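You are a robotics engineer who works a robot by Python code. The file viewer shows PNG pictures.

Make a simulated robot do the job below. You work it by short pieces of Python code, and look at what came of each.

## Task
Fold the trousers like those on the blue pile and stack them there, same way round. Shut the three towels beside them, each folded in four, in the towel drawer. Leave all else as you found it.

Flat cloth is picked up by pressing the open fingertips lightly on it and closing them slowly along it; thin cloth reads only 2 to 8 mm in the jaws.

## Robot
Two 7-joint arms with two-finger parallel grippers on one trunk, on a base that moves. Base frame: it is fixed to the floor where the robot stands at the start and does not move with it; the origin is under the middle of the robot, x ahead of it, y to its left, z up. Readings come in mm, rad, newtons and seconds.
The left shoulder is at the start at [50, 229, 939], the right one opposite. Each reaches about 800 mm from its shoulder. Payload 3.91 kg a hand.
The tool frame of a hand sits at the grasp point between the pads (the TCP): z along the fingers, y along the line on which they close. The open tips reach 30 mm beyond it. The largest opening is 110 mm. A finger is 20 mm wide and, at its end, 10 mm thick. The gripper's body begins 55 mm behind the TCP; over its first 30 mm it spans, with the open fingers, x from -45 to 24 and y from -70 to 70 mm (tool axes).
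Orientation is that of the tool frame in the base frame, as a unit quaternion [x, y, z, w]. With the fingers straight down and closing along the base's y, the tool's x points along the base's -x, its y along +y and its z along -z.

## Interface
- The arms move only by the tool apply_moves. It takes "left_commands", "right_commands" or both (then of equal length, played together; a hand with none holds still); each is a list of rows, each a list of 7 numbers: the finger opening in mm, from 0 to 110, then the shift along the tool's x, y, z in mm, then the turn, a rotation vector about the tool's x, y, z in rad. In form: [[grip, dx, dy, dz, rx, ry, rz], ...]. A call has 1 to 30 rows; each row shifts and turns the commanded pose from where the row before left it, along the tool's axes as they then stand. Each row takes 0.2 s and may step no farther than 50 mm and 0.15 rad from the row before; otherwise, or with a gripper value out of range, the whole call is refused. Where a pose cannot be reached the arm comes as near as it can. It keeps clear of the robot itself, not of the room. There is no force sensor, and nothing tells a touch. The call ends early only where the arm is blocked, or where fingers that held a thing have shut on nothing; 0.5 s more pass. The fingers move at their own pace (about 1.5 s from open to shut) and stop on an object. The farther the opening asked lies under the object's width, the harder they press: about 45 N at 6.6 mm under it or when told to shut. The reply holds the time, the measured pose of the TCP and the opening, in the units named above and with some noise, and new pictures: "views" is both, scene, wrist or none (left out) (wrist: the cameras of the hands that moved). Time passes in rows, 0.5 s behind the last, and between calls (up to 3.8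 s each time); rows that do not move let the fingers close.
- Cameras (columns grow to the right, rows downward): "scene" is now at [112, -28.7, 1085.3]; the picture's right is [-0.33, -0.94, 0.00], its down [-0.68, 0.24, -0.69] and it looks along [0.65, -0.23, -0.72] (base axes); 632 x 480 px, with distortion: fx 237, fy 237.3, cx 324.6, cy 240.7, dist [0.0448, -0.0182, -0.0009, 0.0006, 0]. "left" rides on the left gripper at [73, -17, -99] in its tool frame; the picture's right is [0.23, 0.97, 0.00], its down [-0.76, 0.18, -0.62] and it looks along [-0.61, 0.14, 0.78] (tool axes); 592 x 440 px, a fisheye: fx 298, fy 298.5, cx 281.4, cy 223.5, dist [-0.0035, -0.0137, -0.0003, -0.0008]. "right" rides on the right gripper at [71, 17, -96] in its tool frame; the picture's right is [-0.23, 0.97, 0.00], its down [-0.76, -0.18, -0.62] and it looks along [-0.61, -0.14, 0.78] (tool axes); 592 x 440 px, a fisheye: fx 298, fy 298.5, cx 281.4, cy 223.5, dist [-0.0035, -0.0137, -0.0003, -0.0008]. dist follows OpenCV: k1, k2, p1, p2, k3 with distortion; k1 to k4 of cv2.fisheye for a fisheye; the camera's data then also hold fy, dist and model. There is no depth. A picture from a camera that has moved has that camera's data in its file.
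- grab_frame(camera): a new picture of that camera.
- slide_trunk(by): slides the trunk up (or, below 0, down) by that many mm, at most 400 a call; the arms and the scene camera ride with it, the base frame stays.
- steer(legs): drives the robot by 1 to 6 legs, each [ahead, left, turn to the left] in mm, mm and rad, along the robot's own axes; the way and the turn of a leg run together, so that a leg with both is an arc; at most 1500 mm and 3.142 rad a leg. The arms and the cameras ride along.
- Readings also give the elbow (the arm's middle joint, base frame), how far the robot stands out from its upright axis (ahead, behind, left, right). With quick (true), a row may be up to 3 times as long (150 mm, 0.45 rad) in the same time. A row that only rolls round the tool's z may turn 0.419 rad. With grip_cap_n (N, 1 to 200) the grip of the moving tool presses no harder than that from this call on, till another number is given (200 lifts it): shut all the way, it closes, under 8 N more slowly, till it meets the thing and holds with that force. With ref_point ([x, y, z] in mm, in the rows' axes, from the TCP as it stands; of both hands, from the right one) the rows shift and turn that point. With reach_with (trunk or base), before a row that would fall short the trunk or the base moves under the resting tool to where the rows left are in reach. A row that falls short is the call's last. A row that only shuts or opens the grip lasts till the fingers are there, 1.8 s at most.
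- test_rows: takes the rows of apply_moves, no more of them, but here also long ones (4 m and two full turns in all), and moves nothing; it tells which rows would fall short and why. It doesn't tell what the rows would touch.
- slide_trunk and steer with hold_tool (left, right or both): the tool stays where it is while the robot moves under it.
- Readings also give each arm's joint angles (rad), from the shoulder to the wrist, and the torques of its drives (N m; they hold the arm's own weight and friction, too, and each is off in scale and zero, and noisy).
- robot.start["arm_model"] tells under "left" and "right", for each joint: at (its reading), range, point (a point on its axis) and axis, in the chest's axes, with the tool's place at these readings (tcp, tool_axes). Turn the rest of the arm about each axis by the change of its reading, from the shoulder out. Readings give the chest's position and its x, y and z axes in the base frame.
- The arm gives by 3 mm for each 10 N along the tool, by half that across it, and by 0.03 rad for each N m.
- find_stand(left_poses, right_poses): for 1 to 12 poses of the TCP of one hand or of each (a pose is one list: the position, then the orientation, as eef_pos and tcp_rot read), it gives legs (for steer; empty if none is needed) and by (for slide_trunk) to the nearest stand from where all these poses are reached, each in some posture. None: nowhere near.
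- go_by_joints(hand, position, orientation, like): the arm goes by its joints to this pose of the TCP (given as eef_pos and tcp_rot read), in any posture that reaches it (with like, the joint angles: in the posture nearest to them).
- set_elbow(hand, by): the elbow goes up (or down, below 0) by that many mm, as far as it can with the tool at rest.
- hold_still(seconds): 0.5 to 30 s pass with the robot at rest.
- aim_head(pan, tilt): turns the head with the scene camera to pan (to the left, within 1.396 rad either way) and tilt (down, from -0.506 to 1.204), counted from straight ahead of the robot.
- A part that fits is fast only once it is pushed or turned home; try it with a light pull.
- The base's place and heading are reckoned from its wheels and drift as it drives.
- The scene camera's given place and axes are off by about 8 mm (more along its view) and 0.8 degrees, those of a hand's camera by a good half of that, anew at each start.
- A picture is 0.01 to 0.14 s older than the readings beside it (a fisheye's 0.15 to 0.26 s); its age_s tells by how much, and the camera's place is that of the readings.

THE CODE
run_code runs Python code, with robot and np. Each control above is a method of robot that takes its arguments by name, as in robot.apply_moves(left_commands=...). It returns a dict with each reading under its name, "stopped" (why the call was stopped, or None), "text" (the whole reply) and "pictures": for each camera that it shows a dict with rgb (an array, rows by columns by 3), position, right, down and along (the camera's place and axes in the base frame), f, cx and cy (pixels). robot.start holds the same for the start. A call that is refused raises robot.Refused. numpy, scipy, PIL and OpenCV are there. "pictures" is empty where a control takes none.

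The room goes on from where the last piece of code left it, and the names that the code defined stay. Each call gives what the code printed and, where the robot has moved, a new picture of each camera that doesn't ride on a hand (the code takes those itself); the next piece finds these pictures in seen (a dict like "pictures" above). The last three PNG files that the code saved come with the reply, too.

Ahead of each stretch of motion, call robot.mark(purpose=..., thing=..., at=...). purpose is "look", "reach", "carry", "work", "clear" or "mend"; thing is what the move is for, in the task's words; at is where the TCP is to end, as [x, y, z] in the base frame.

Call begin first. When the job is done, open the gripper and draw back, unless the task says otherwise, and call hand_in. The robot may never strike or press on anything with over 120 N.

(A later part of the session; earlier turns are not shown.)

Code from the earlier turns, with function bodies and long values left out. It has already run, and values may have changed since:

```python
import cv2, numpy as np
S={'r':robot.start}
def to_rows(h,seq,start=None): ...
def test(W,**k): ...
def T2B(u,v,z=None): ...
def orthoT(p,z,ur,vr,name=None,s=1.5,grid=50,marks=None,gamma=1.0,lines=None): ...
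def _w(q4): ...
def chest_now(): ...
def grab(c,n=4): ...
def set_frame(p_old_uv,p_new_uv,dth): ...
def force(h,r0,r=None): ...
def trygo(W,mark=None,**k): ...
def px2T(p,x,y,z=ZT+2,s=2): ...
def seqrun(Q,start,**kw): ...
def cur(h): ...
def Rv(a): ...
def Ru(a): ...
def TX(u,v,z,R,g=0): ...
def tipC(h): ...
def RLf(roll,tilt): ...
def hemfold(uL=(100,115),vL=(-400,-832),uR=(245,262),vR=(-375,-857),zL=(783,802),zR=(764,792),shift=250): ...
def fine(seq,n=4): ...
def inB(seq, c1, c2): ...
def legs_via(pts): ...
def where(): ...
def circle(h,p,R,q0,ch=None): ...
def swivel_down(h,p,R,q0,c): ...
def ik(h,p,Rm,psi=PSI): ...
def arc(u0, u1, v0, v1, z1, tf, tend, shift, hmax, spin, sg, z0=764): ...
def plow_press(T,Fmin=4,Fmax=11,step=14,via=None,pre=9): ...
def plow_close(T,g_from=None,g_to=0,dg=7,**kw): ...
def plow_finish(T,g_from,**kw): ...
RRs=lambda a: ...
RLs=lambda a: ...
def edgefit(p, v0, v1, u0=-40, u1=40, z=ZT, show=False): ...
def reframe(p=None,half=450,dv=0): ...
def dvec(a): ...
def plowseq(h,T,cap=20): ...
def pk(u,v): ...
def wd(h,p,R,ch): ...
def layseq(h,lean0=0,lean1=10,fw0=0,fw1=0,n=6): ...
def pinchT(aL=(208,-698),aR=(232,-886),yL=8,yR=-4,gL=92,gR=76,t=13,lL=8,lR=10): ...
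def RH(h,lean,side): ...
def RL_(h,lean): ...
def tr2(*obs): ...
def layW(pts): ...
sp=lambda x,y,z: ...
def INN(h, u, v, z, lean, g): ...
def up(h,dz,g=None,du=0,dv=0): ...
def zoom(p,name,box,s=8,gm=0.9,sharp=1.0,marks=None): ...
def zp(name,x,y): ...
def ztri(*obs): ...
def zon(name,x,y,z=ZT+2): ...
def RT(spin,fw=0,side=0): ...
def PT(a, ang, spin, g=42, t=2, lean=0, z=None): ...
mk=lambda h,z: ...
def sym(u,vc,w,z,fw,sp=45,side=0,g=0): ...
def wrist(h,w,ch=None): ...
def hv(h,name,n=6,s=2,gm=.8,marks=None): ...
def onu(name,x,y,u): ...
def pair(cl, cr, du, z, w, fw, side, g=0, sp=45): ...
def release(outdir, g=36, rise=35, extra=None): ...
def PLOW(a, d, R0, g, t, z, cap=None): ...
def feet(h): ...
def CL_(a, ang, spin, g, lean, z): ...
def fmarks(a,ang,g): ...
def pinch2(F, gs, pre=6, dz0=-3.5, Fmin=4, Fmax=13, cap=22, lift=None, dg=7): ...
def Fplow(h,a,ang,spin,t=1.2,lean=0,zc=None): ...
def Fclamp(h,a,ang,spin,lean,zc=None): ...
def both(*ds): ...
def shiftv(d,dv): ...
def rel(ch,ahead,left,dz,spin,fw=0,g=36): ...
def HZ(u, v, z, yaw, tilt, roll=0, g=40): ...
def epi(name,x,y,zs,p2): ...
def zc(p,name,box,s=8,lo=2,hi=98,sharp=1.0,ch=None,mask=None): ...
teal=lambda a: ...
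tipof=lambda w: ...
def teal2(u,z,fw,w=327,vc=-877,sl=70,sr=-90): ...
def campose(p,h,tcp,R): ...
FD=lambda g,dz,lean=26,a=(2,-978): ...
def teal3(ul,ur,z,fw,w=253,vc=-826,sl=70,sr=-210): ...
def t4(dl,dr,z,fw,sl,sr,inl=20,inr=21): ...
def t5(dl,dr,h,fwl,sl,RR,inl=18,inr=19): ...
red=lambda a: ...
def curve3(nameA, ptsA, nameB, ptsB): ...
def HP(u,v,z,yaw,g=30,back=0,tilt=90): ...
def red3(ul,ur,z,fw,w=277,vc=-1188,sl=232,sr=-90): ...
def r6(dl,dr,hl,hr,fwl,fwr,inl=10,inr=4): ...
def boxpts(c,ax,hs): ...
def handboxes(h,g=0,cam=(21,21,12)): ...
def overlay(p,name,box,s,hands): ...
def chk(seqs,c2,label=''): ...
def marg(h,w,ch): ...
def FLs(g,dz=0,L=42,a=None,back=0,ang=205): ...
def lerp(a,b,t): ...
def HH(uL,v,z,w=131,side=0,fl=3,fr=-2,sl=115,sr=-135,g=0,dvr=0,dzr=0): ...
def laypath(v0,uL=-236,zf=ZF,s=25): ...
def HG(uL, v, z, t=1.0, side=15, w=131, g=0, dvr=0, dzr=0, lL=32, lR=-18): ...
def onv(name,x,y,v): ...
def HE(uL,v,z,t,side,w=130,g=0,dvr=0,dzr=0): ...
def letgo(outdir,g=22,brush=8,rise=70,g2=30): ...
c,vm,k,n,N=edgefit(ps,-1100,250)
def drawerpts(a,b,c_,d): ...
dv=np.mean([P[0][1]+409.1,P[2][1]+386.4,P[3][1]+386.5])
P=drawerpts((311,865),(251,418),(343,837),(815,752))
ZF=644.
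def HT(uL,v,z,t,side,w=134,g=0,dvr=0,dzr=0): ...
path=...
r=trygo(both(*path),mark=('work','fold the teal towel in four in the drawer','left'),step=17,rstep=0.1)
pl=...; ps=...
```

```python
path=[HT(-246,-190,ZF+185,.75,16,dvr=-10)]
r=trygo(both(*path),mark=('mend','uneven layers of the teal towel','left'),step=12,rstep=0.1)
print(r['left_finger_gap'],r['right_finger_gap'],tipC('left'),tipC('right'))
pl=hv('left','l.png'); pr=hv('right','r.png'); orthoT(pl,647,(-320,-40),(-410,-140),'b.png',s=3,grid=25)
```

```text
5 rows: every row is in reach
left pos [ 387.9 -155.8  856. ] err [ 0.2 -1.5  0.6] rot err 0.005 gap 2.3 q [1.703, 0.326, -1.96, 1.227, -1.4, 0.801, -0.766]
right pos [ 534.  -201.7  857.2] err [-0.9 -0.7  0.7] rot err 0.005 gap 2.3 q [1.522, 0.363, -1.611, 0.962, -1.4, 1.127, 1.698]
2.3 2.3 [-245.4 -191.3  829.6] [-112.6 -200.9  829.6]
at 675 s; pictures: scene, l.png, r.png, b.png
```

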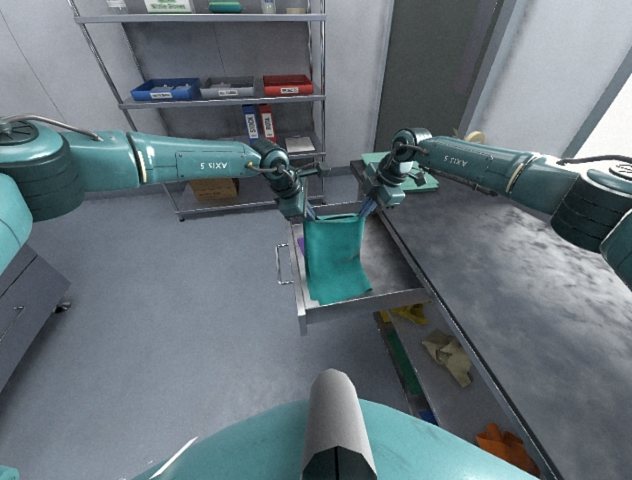

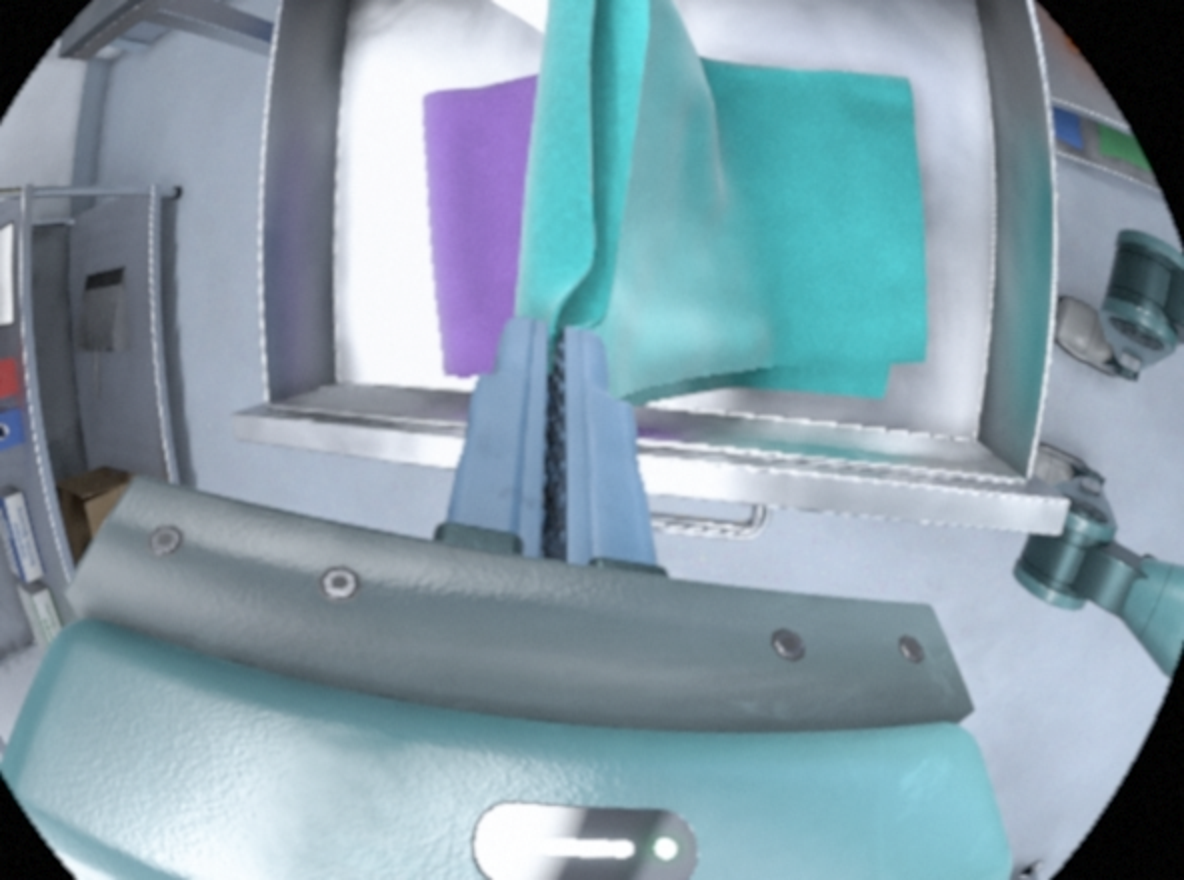

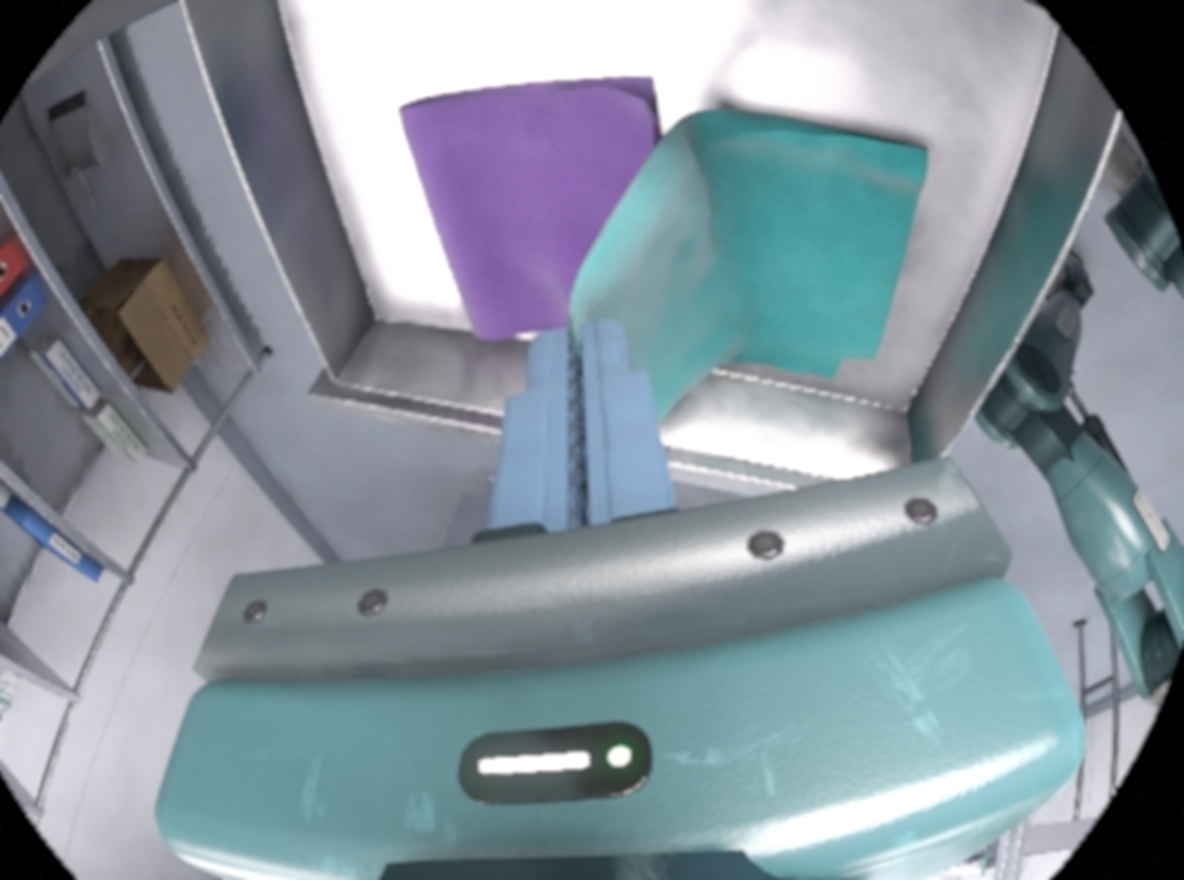

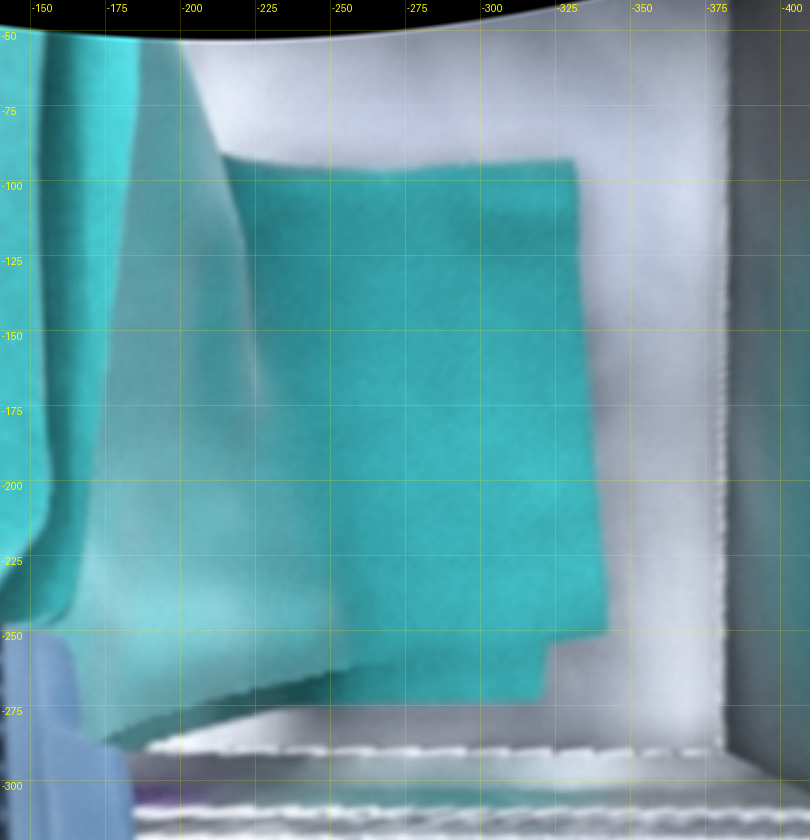

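```python
path=[HT(-243,-275,ZF+245,.9,14,w=136),HT(-244,-345,ZF+300,1,10,w=139),HT(-244,-358,ZF+318,1,8,w=139.5)]
rB=S['r']
r=trygo(both(*path),mark=('mend','uneven layers of the teal towel','left'),step=20,rstep=0.1)
print(r['left_finger_gap'],r['right_finger_gap'],tipC('left'),tipC('right'))
```

```text
12 rows: every row is in reach
left pos [ 347.8 -314.5  988.9] err [ 0.7 -1.4  1.2] rot err 0.004 gap 2.3 q [2.053, 0.545, -1.881, 1.861, -1.281, 0.883, -0.204]
right pos [ 508.4 -353.9  990. ] err [ 0.6 -1.1  0.5] rot err 0.002 gap 2.3 q [1.784, 0.787, -1.567, 1.637, -1.192, 1.37, 2.124]
2.3 2.3 [-243.  -359.   963.2] [-103.6 -358.9  962.5]
at 678 s; pictures: scene
```

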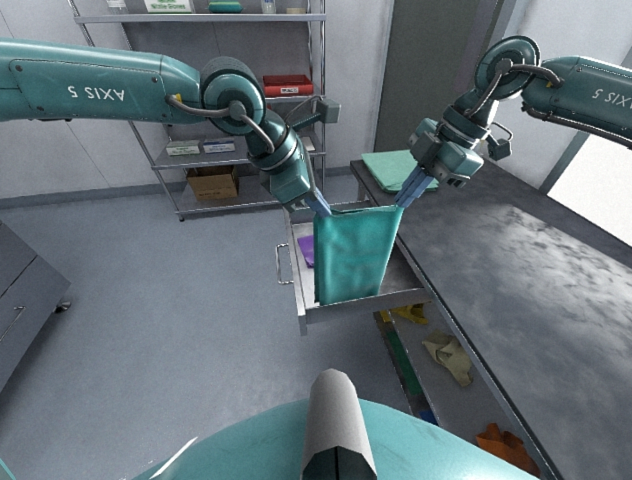

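```python
pl=hv('left','l.png'); pr=hv('right','r.png'); ps=grab('scene',6); zoom(ps,'s.png',(280,170,440,330),6)
```

```text
at 680 s; pictures: l.png, r.png, s.png
```

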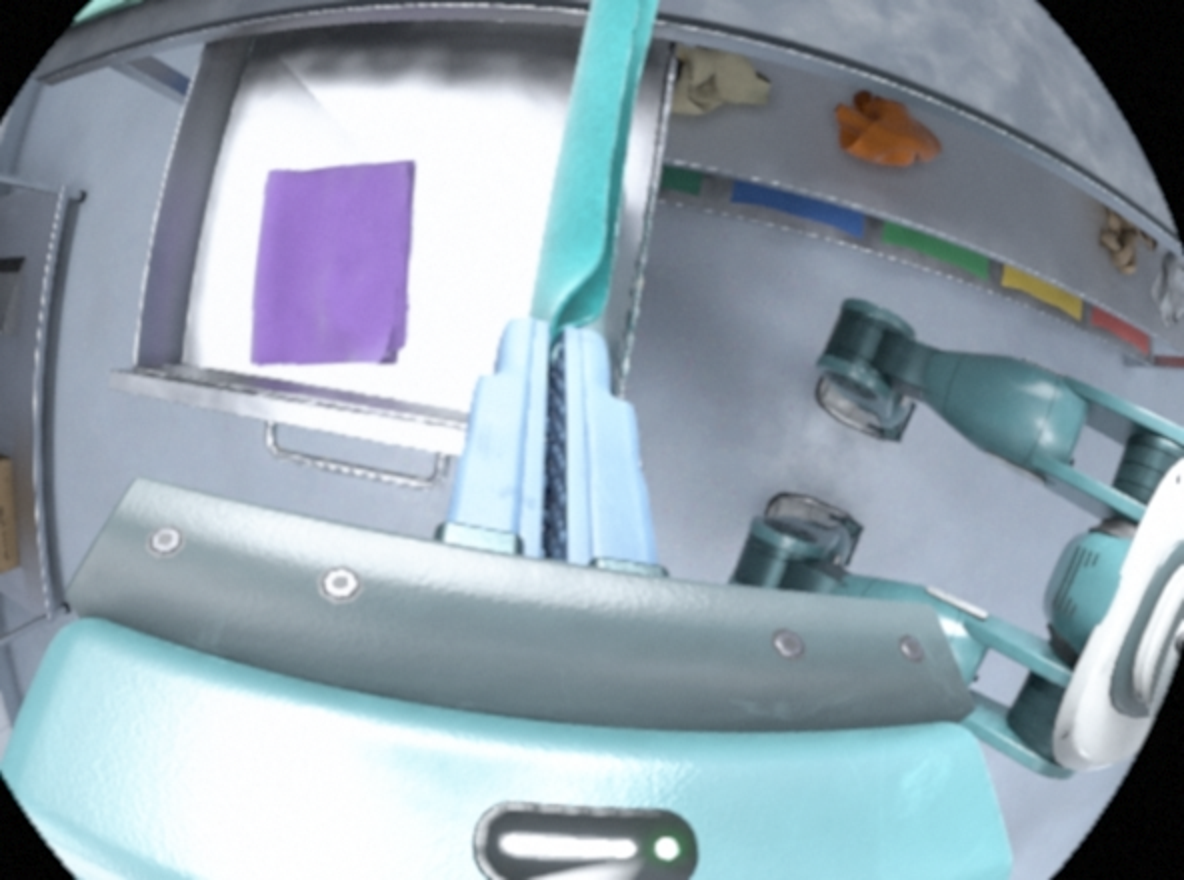

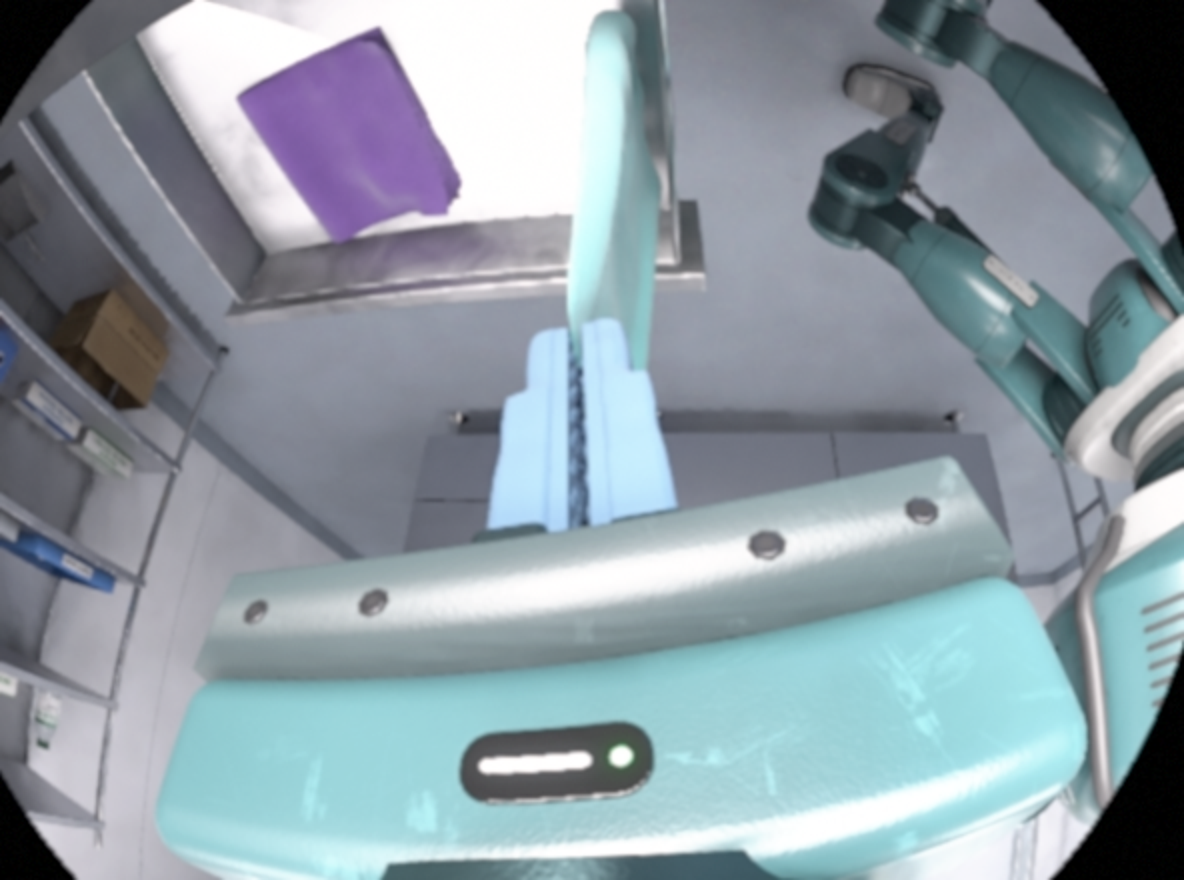

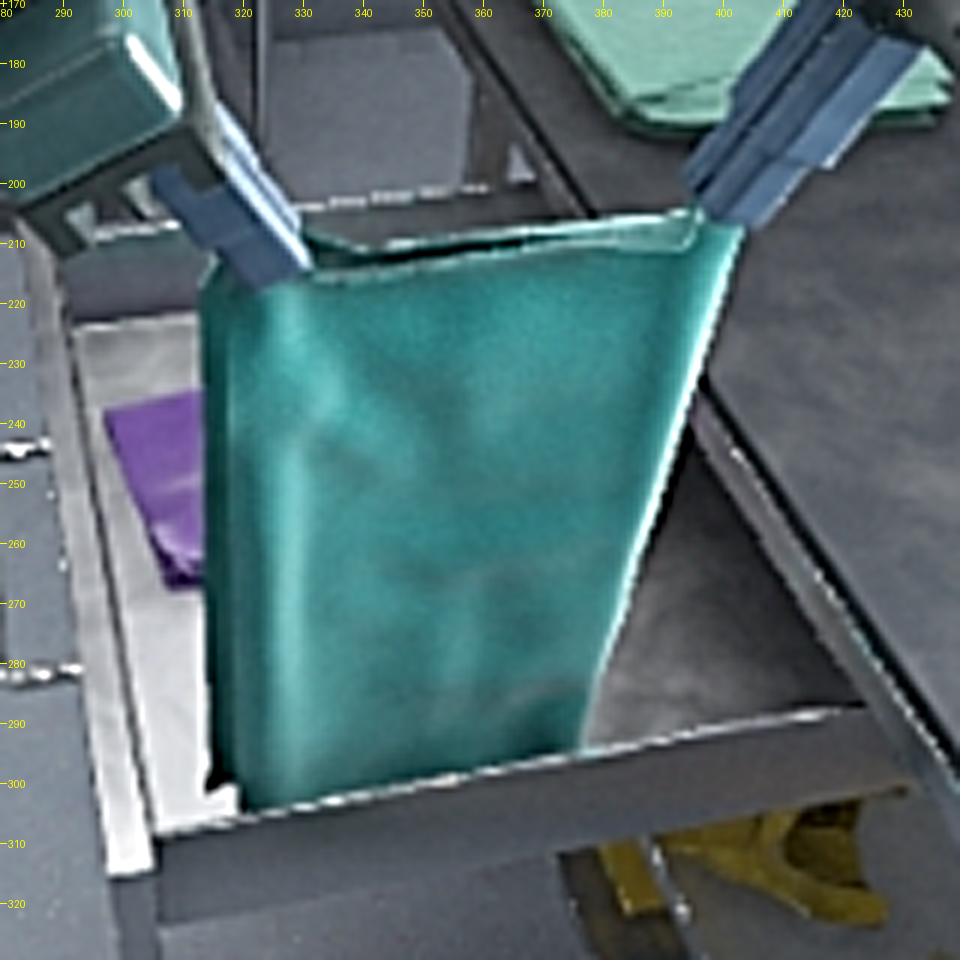

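```python
def HT(uL,v,z,t,side,w=139,g=0,dvr=0,dzr=0,lL=30):
    return HH(uL,v,z,w=w,side=side,fl=4+t*(lL-4),fr=-3-t*19,sl=126+t*46,sr=-141-t*32,g=g,dvr=dvr,dzr=dzr)
print(onv('s.png',208,793,-345),onv('s.png',238,790,-360))
path=[HT(-245,-364,ZF+300,1,2,lL=44),HT(-245,-352,ZF+281,1,3,lL=44),HT(-245,-334,ZF+268,1,5,lL=44),HT(-245,-290,ZF+228,.95,10,lL=40),HT(-245,-195,ZF+138,.7,20,w=138)]
print([[float(round(marg(h,w[h],chest_now()),2)) for h in w] for w in path])
r=trygo(both(*path),mark=('work','fold the teal towel in four in the drawer','left'),step=14,rstep=0.08)
if r:
    print(r['left_finger_gap'],r['right_finger_gap'],tipC('left'),tipC('right'))
    pl=hv('left','l.png'); pr=hv('right','r.png'); orthoT(pl,647,(-320,-40),(-410,-140),'b.png',s=3,grid=25)
```

```text
[-270.5 -345.   669. ] [-259.5 -360.   690.3]
[[0.9, 0.7], [0.93, 0.74], [0.97, 0.75], [1.03, 0.83], [0.76, 0.78]]
21 rows: every row is in reach
left pos [ 388.2 -162.3  808.4] err [ 0.4 -0.7  0.3] rot err 0.007 gap 2.3 q [1.66, 0.295, -2.051, 1.26, -1.56, 0.688, -0.635]
right pos [ 539.4 -199.7  808.5] err [-0.4 -0.6 -0.6] rot err 0.003 gap 2.3 q [1.449, 0.377, -1.656, 0.984, -1.461, 0.97, 1.684]
2.3 2.3 [-244.4 -195.8  782.2] [-107.3 -195.8  781.4]
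at 685 s; pictures: scene, l.png, r.png, b.png
```

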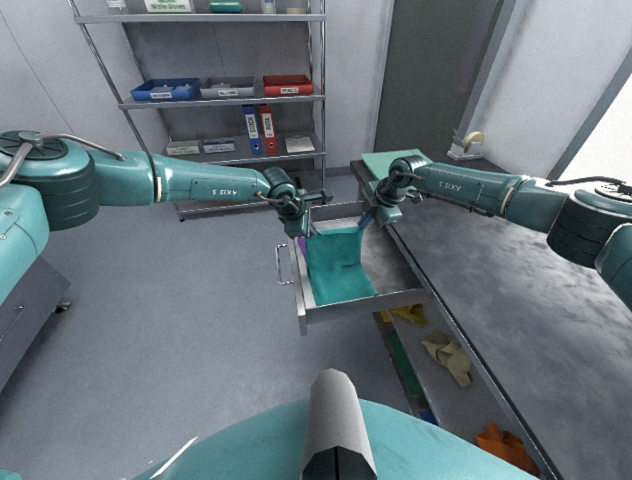

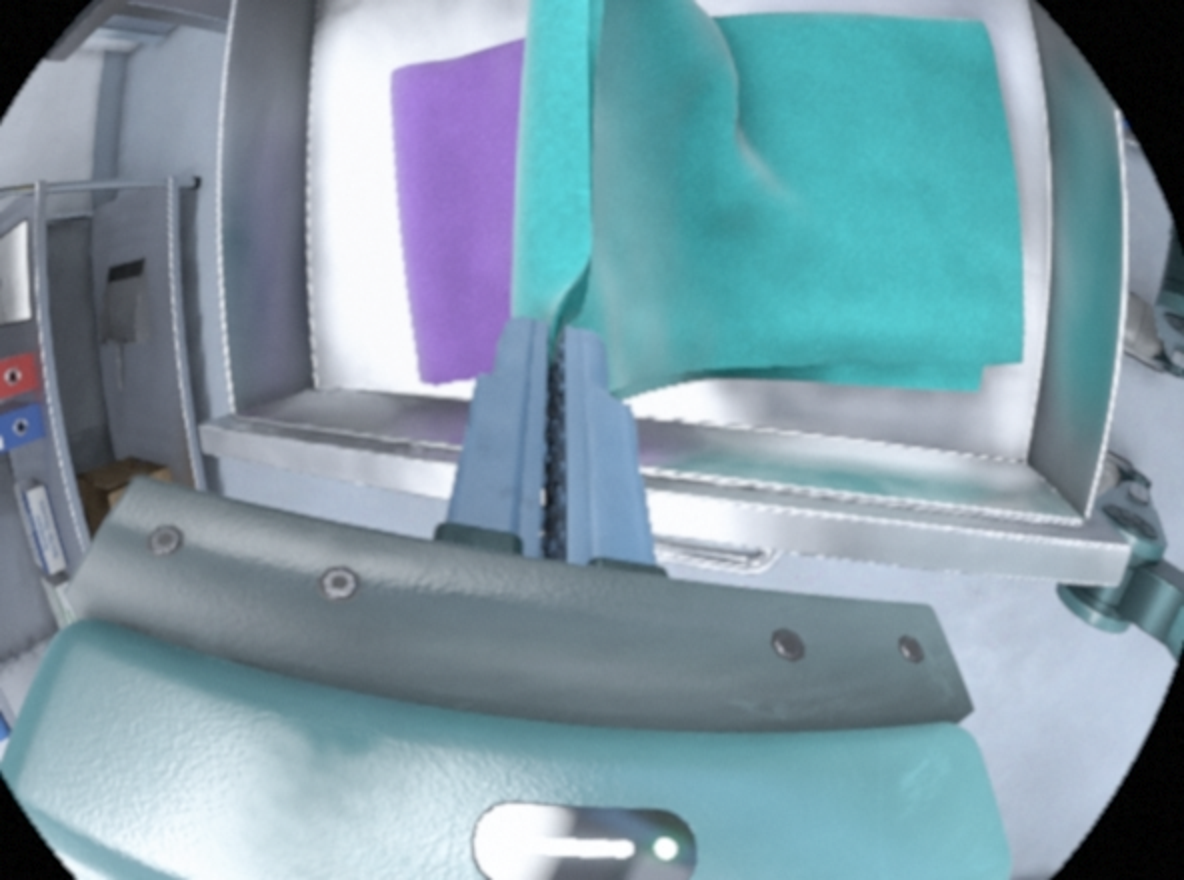

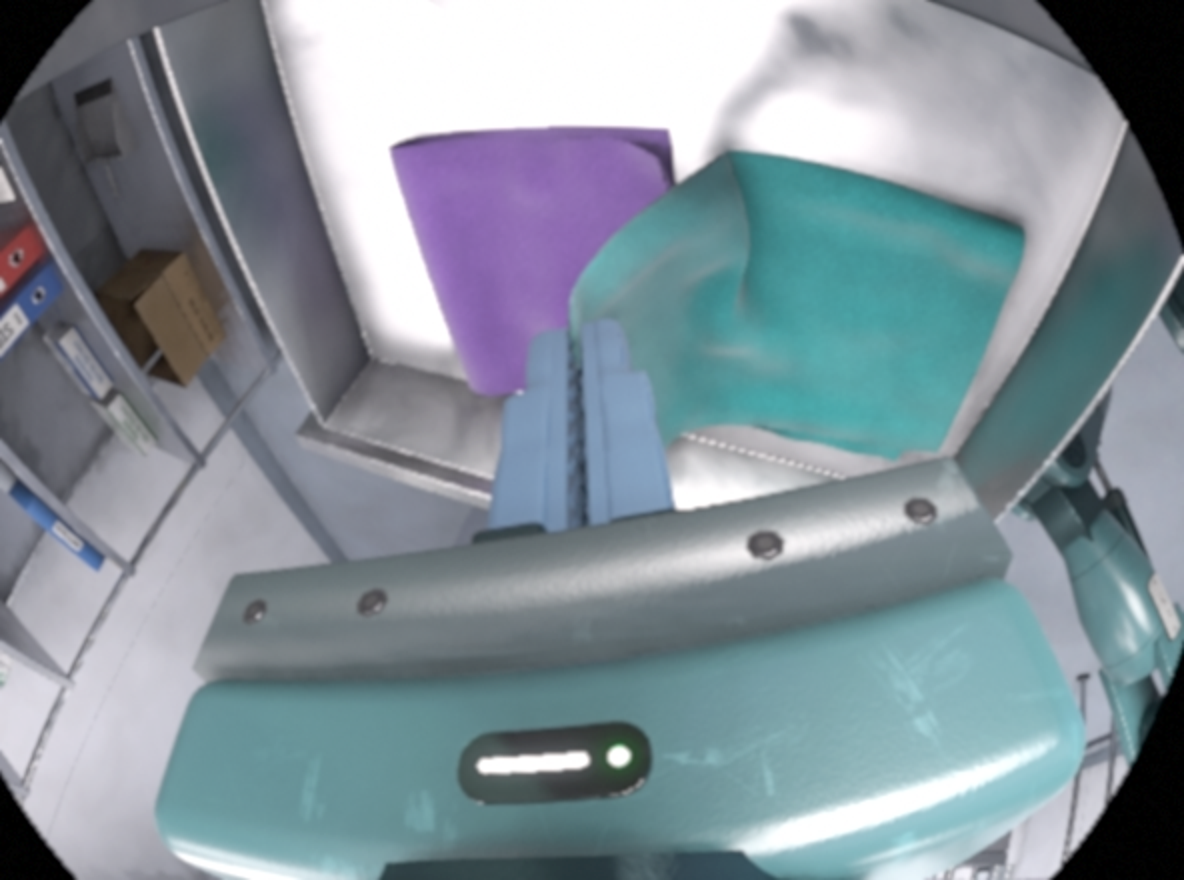

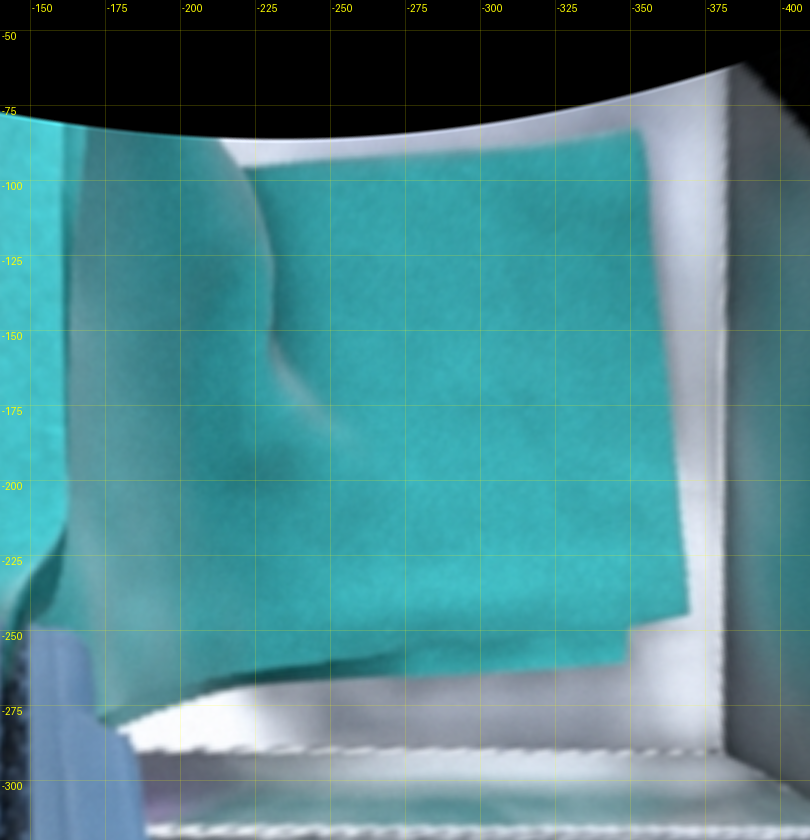

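```python
def HT(uL,v,z,t,side,w=137,g=0,dvr=0,dzr=0,lL=30):
    return HH(uL,v,z,w=w,side=side,fl=4+t*(lL-4),fr=0-t*22,sl=126+t*46,sr=-136-t*37,g=g,dvr=dvr,dzr=dzr)
v0=-358
path=[HT(-244,v0+138,ZF+121,.55,16,dvr=2),HT(-243,v0+100,ZF+86,.35,10,dvr=4),HT(-241,v0+60,ZF+50,.15,4,dvr=5),HT(-240,v0+32,ZF+27,.03,0,dvr=6),HT(-239,v0+17,ZF+17,0,0,dvr=6)]
test(both(*path,HT(-238,v0+12,ZF+10,0,0,dvr=6)))
r=trygo(both(*path),mark=('work','fold the teal towel in four in the drawer','left'),step=16,rstep=0.1)
if r:
    print(r['left_finger_gap'],r['right_finger_gap'],tipC('left'),tipC('right'))
    pl=hv('left','l.png'); pr=hv('right','r.png'); ps=grab('scene',6); zoom(ps,'s.png',(280,190,440,330),6)
```

```text
9 rows: every row is in reach
13 rows: every row is in reach
left pos [ 369.1 -297.6  691. ] err [-0.3 -0.7  0.1] rot err 0.001 gap 2.3 q [1.496, 0.093, -2.119, 1.246, -1.436, 0.951, -1.173]
right pos [ 505.5 -325.6  691.3] err [-0.4 -1.2  0.3] rot err 0.000 gap 2.3 q [1.393, 0.401, -1.916, 1.264, -1.609, 1.127, 1.492]
2.3 2.3 [-239.1 -341.8  661.1] [-102.1 -336.3  661.3]
at 688 s; pictures: scene, l.png, r.png, s.png
```

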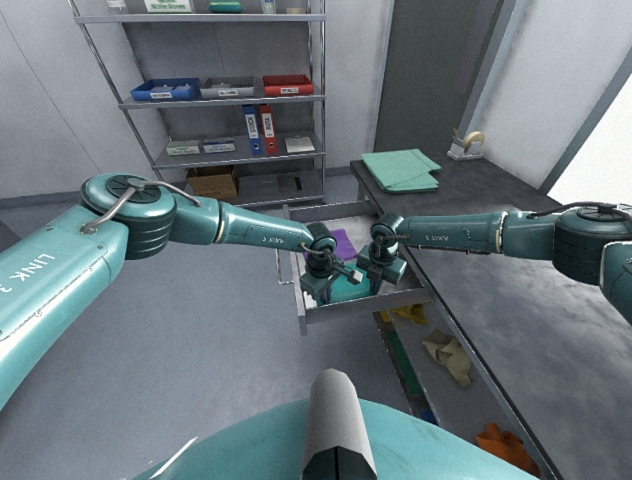

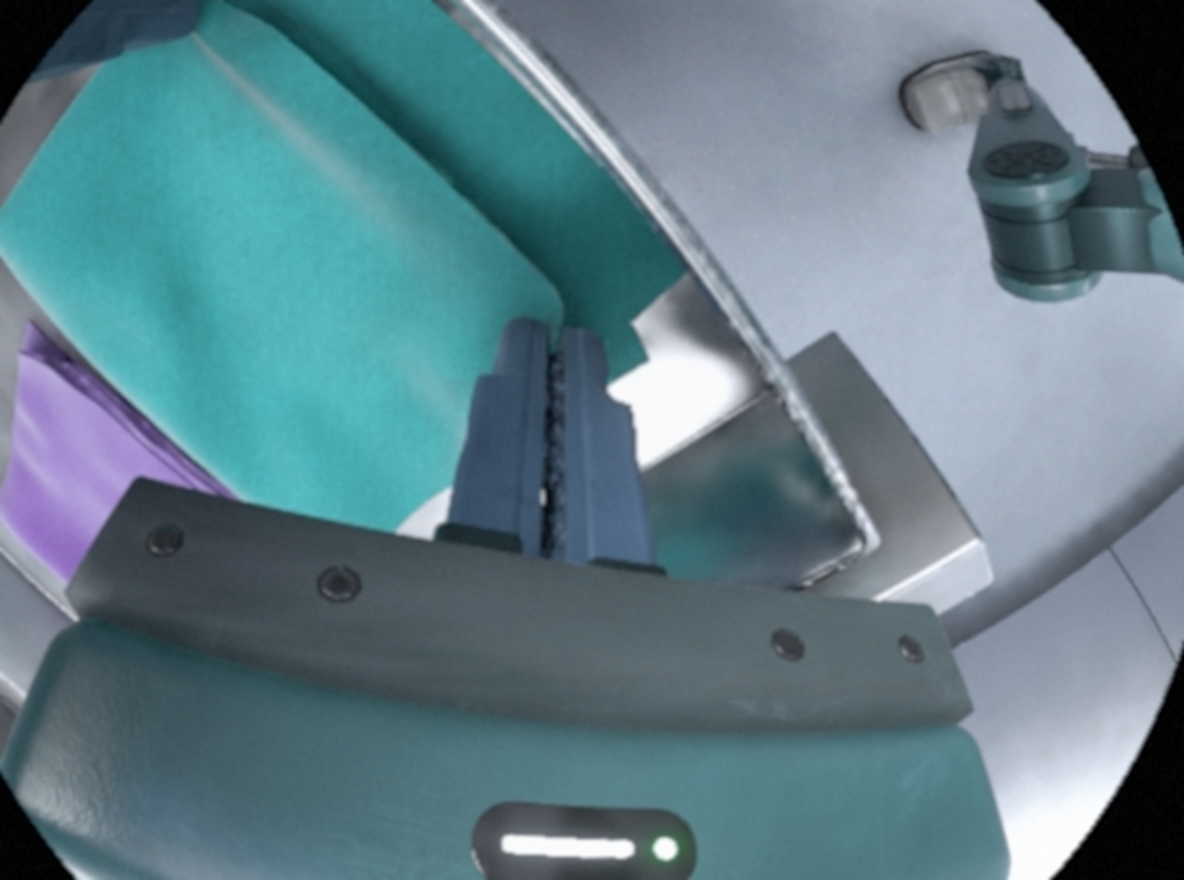

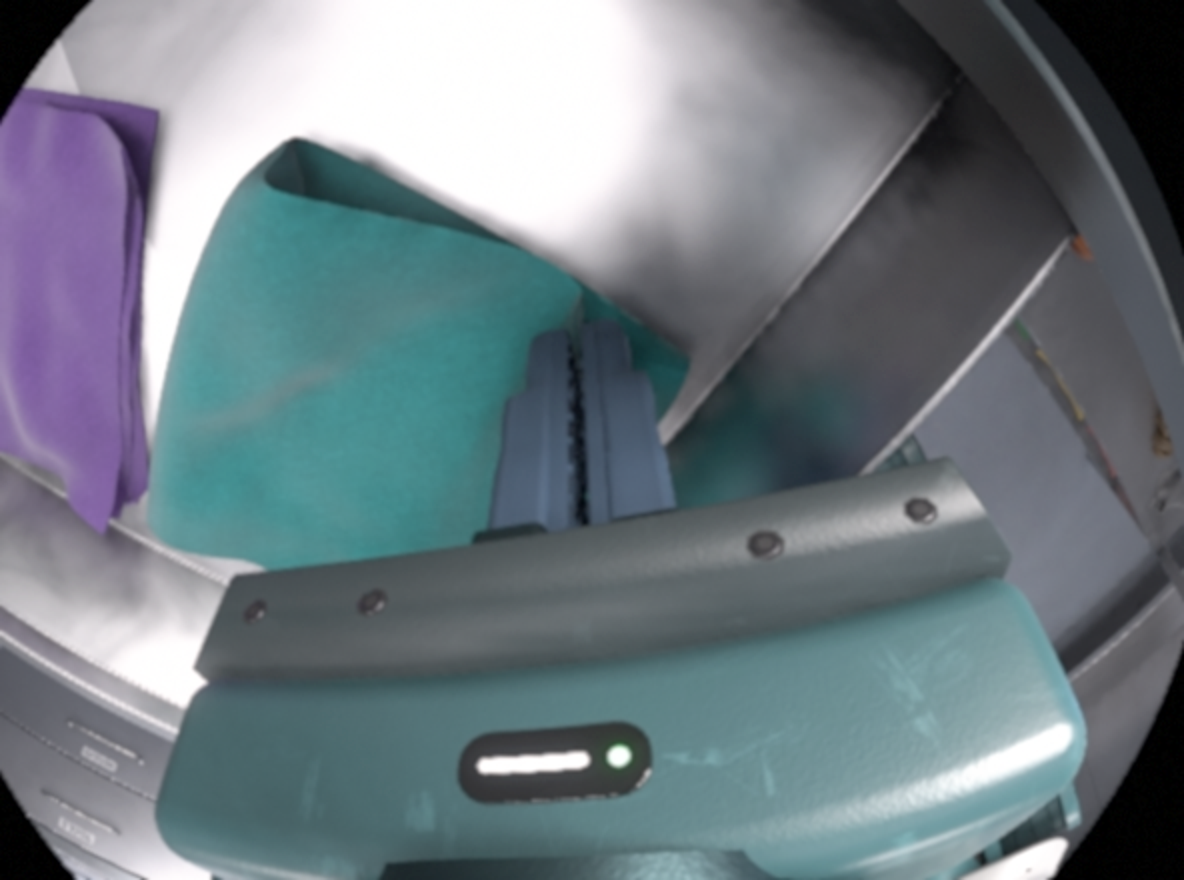

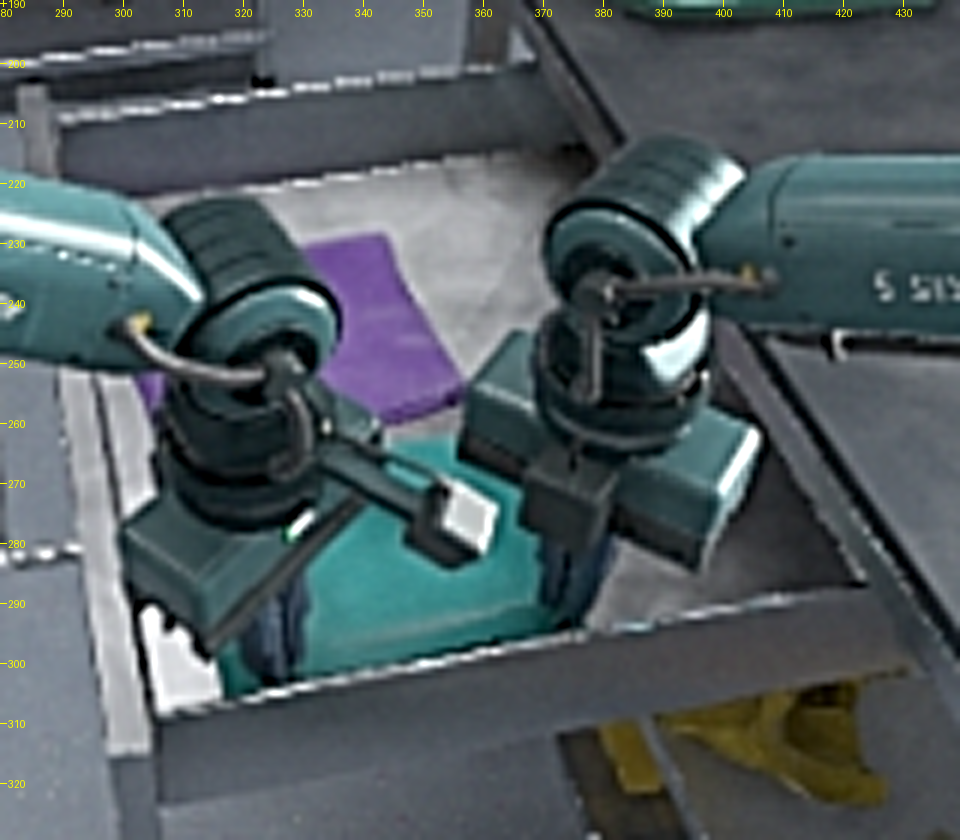

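```python
print('lower corner',zon('l.png',648,360,646),'notch',zon('l.png',632,323,646),'upper side',zon('l.png',686,274,647))
print('fold-side end',zon('r.png',690,358,655),zon('r.png',690,358,662),zon('r.png',665,420,655))
print('wall',zon('r.png',760,330,643),zon('r.png',900,165,643),zon('r.png',1000,315,712),zon('l.png',640,200,712))
print('fold',zon('r.png',296,139,652),zon('r.png',264,178,672),zon('r.png',152,530,655),zon('l.png',0,250,668),zon('l.png',240,495,660))
print('top end edge',[zon('l.png',x,y,657) for x,y in ((555,290),(470,200),(350,95),(270,28))])
print('purple',zon('r.png',158,111,646),zon('r.png',148,488,646))
```

```text
lower corner [-259.8 -358.7  646. ] notch [-248.2 -361.9  646. ] upper side [-245.3 -381.5  647. ]
fold-side end [ -89. -364.  655.] [ -86.5 -360.5  662. ] [-109.7 -370.1  655. ]
wall [ -74.1 -382.4  643. ] [  -8.1 -385.3  643. ] [ -26.8 -382.5  712. ] [-209.4 -387.7  712. ]
fold [ -85.  -243.9  652. ] [ -90.  -246.6  672. ] [-258.4 -221.6  655. ] [ -84.2 -238.9  668. ] [-208.1 -230.1  660. ]
top end edge [array([-225.6, -354.9,  657. ]), array([-195.8, -354.5,  657. ]), array([-157. , -351.5,  657. ]), array([-128. , -349.7,  657. ])]
purple [ -93.7 -195.1  646. ] [-244.4 -214.5  646. ]
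at 688 s; pictures: none, as the robot has not moved
```

```python
path=[HT(-239,-348,ZF+30,0,0,dvr=4),HT(-238,-351,ZF+12,0,0,dvr=5)]
rB=S['r']
r=trygo(both(*path),mark=('work','fold the teal towel in four in the drawer','left'),step=9)
print(tipC('left'),tipC('right'),force('left',rB),force('right',rB))
pl=hv('left','l.png'); pr=hv('right','r.png')
```

```text
5 rows: every row is in reach
left pos [ 368.  -308.2  686.6] err [ 0.  -1.4  0.7] rot err 0.003 gap 2.3 q [1.492, 0.091, -2.129, 1.278, -1.459, 0.937, -1.131]
right pos [ 504.1 -336.6  686.5] err [-0.1 -1.3  0.5] rot err 0.002 gap 2.3 q [1.389, 0.426, -1.925, 1.312, -1.63, 1.115, 1.524]
[-237.6 -352.3  656.7] [-100.9 -347.3  656.5] [-0.2 -0.1  1.7] [-0.8 -0.1  2.1]
at 689 s; pictures: scene, l.png, r.png
```

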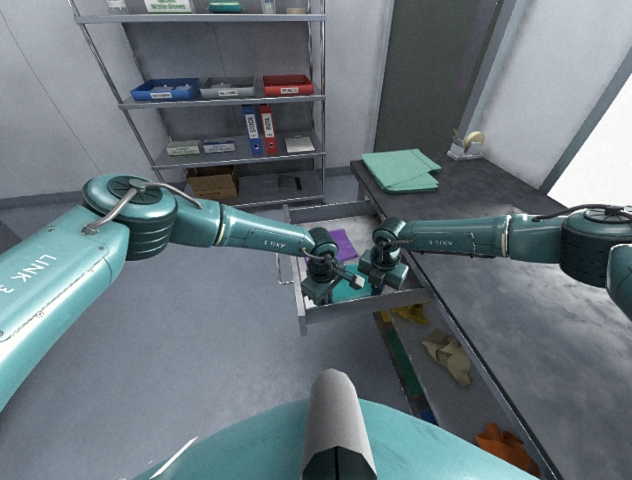

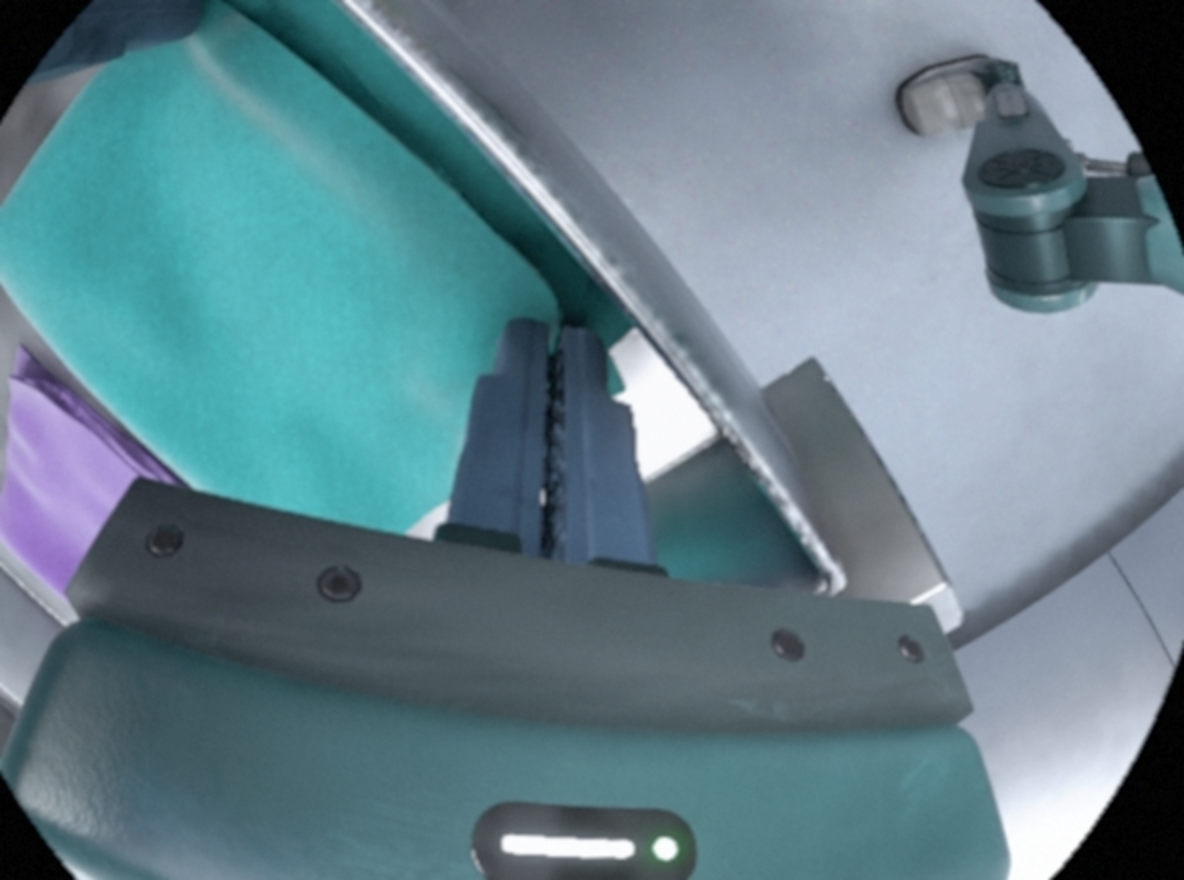

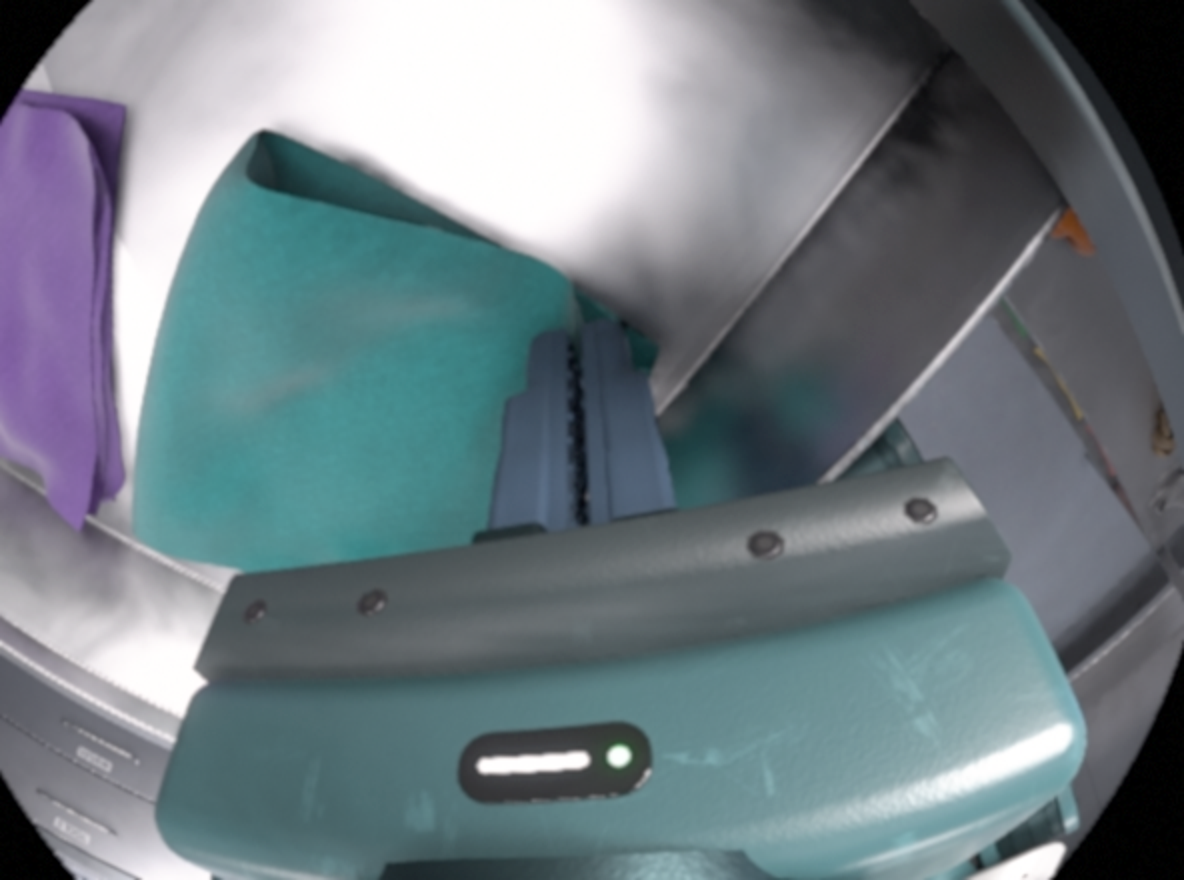

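```python
Q={}
for h,a in {'left':216,'right':-46}.items():
    p,R=cur(h); d=np.r_[T2B(*dvec(a))-T2B(0,0),0]; dm=np.r_[T2B(-1,0)-T2B(0,0),0]*(1 if h=='left' else 0.3)
    Q[h]=[(p+d*3,R,9),(p+d*6+[0,0,1],R,15),(p+d*7+[0,0,2],R,15),(p+d*7+dm*4+[0,0,8],R,15),(p+d*7+dm*7+[0,0,22],R,15),(p+d*5+dm*7+[0,0,48],R,15),(p+dm*5+[0,0,80],R,20)]
print(robot.test_rows(**{h+'_commands':to_rows(h,q) for h,q in Q.items()})['text'])
robot.mark(purpose='clear',thing='teal towel',at=[float(x) for x in Q['left'][-1][0]])
r=seqrun(Q,{h:cur(h) for h in Q})
print(tipC('left'),tipC('right'),r['left_finger_gap'],r['right_finger_gap'])
pl=hv('left','l.png'); pr=hv('right','r.png'); ps=grab('scene',6); zoom(ps,'s.png',(280,190,440,330),6)
```

```text
every row is in reach
[-242.8 -352.2  736.5] [-101.6 -347.2  736.8] 20.3 20.3
at 692 s; pictures: scene, l.png, r.png, s.png
```

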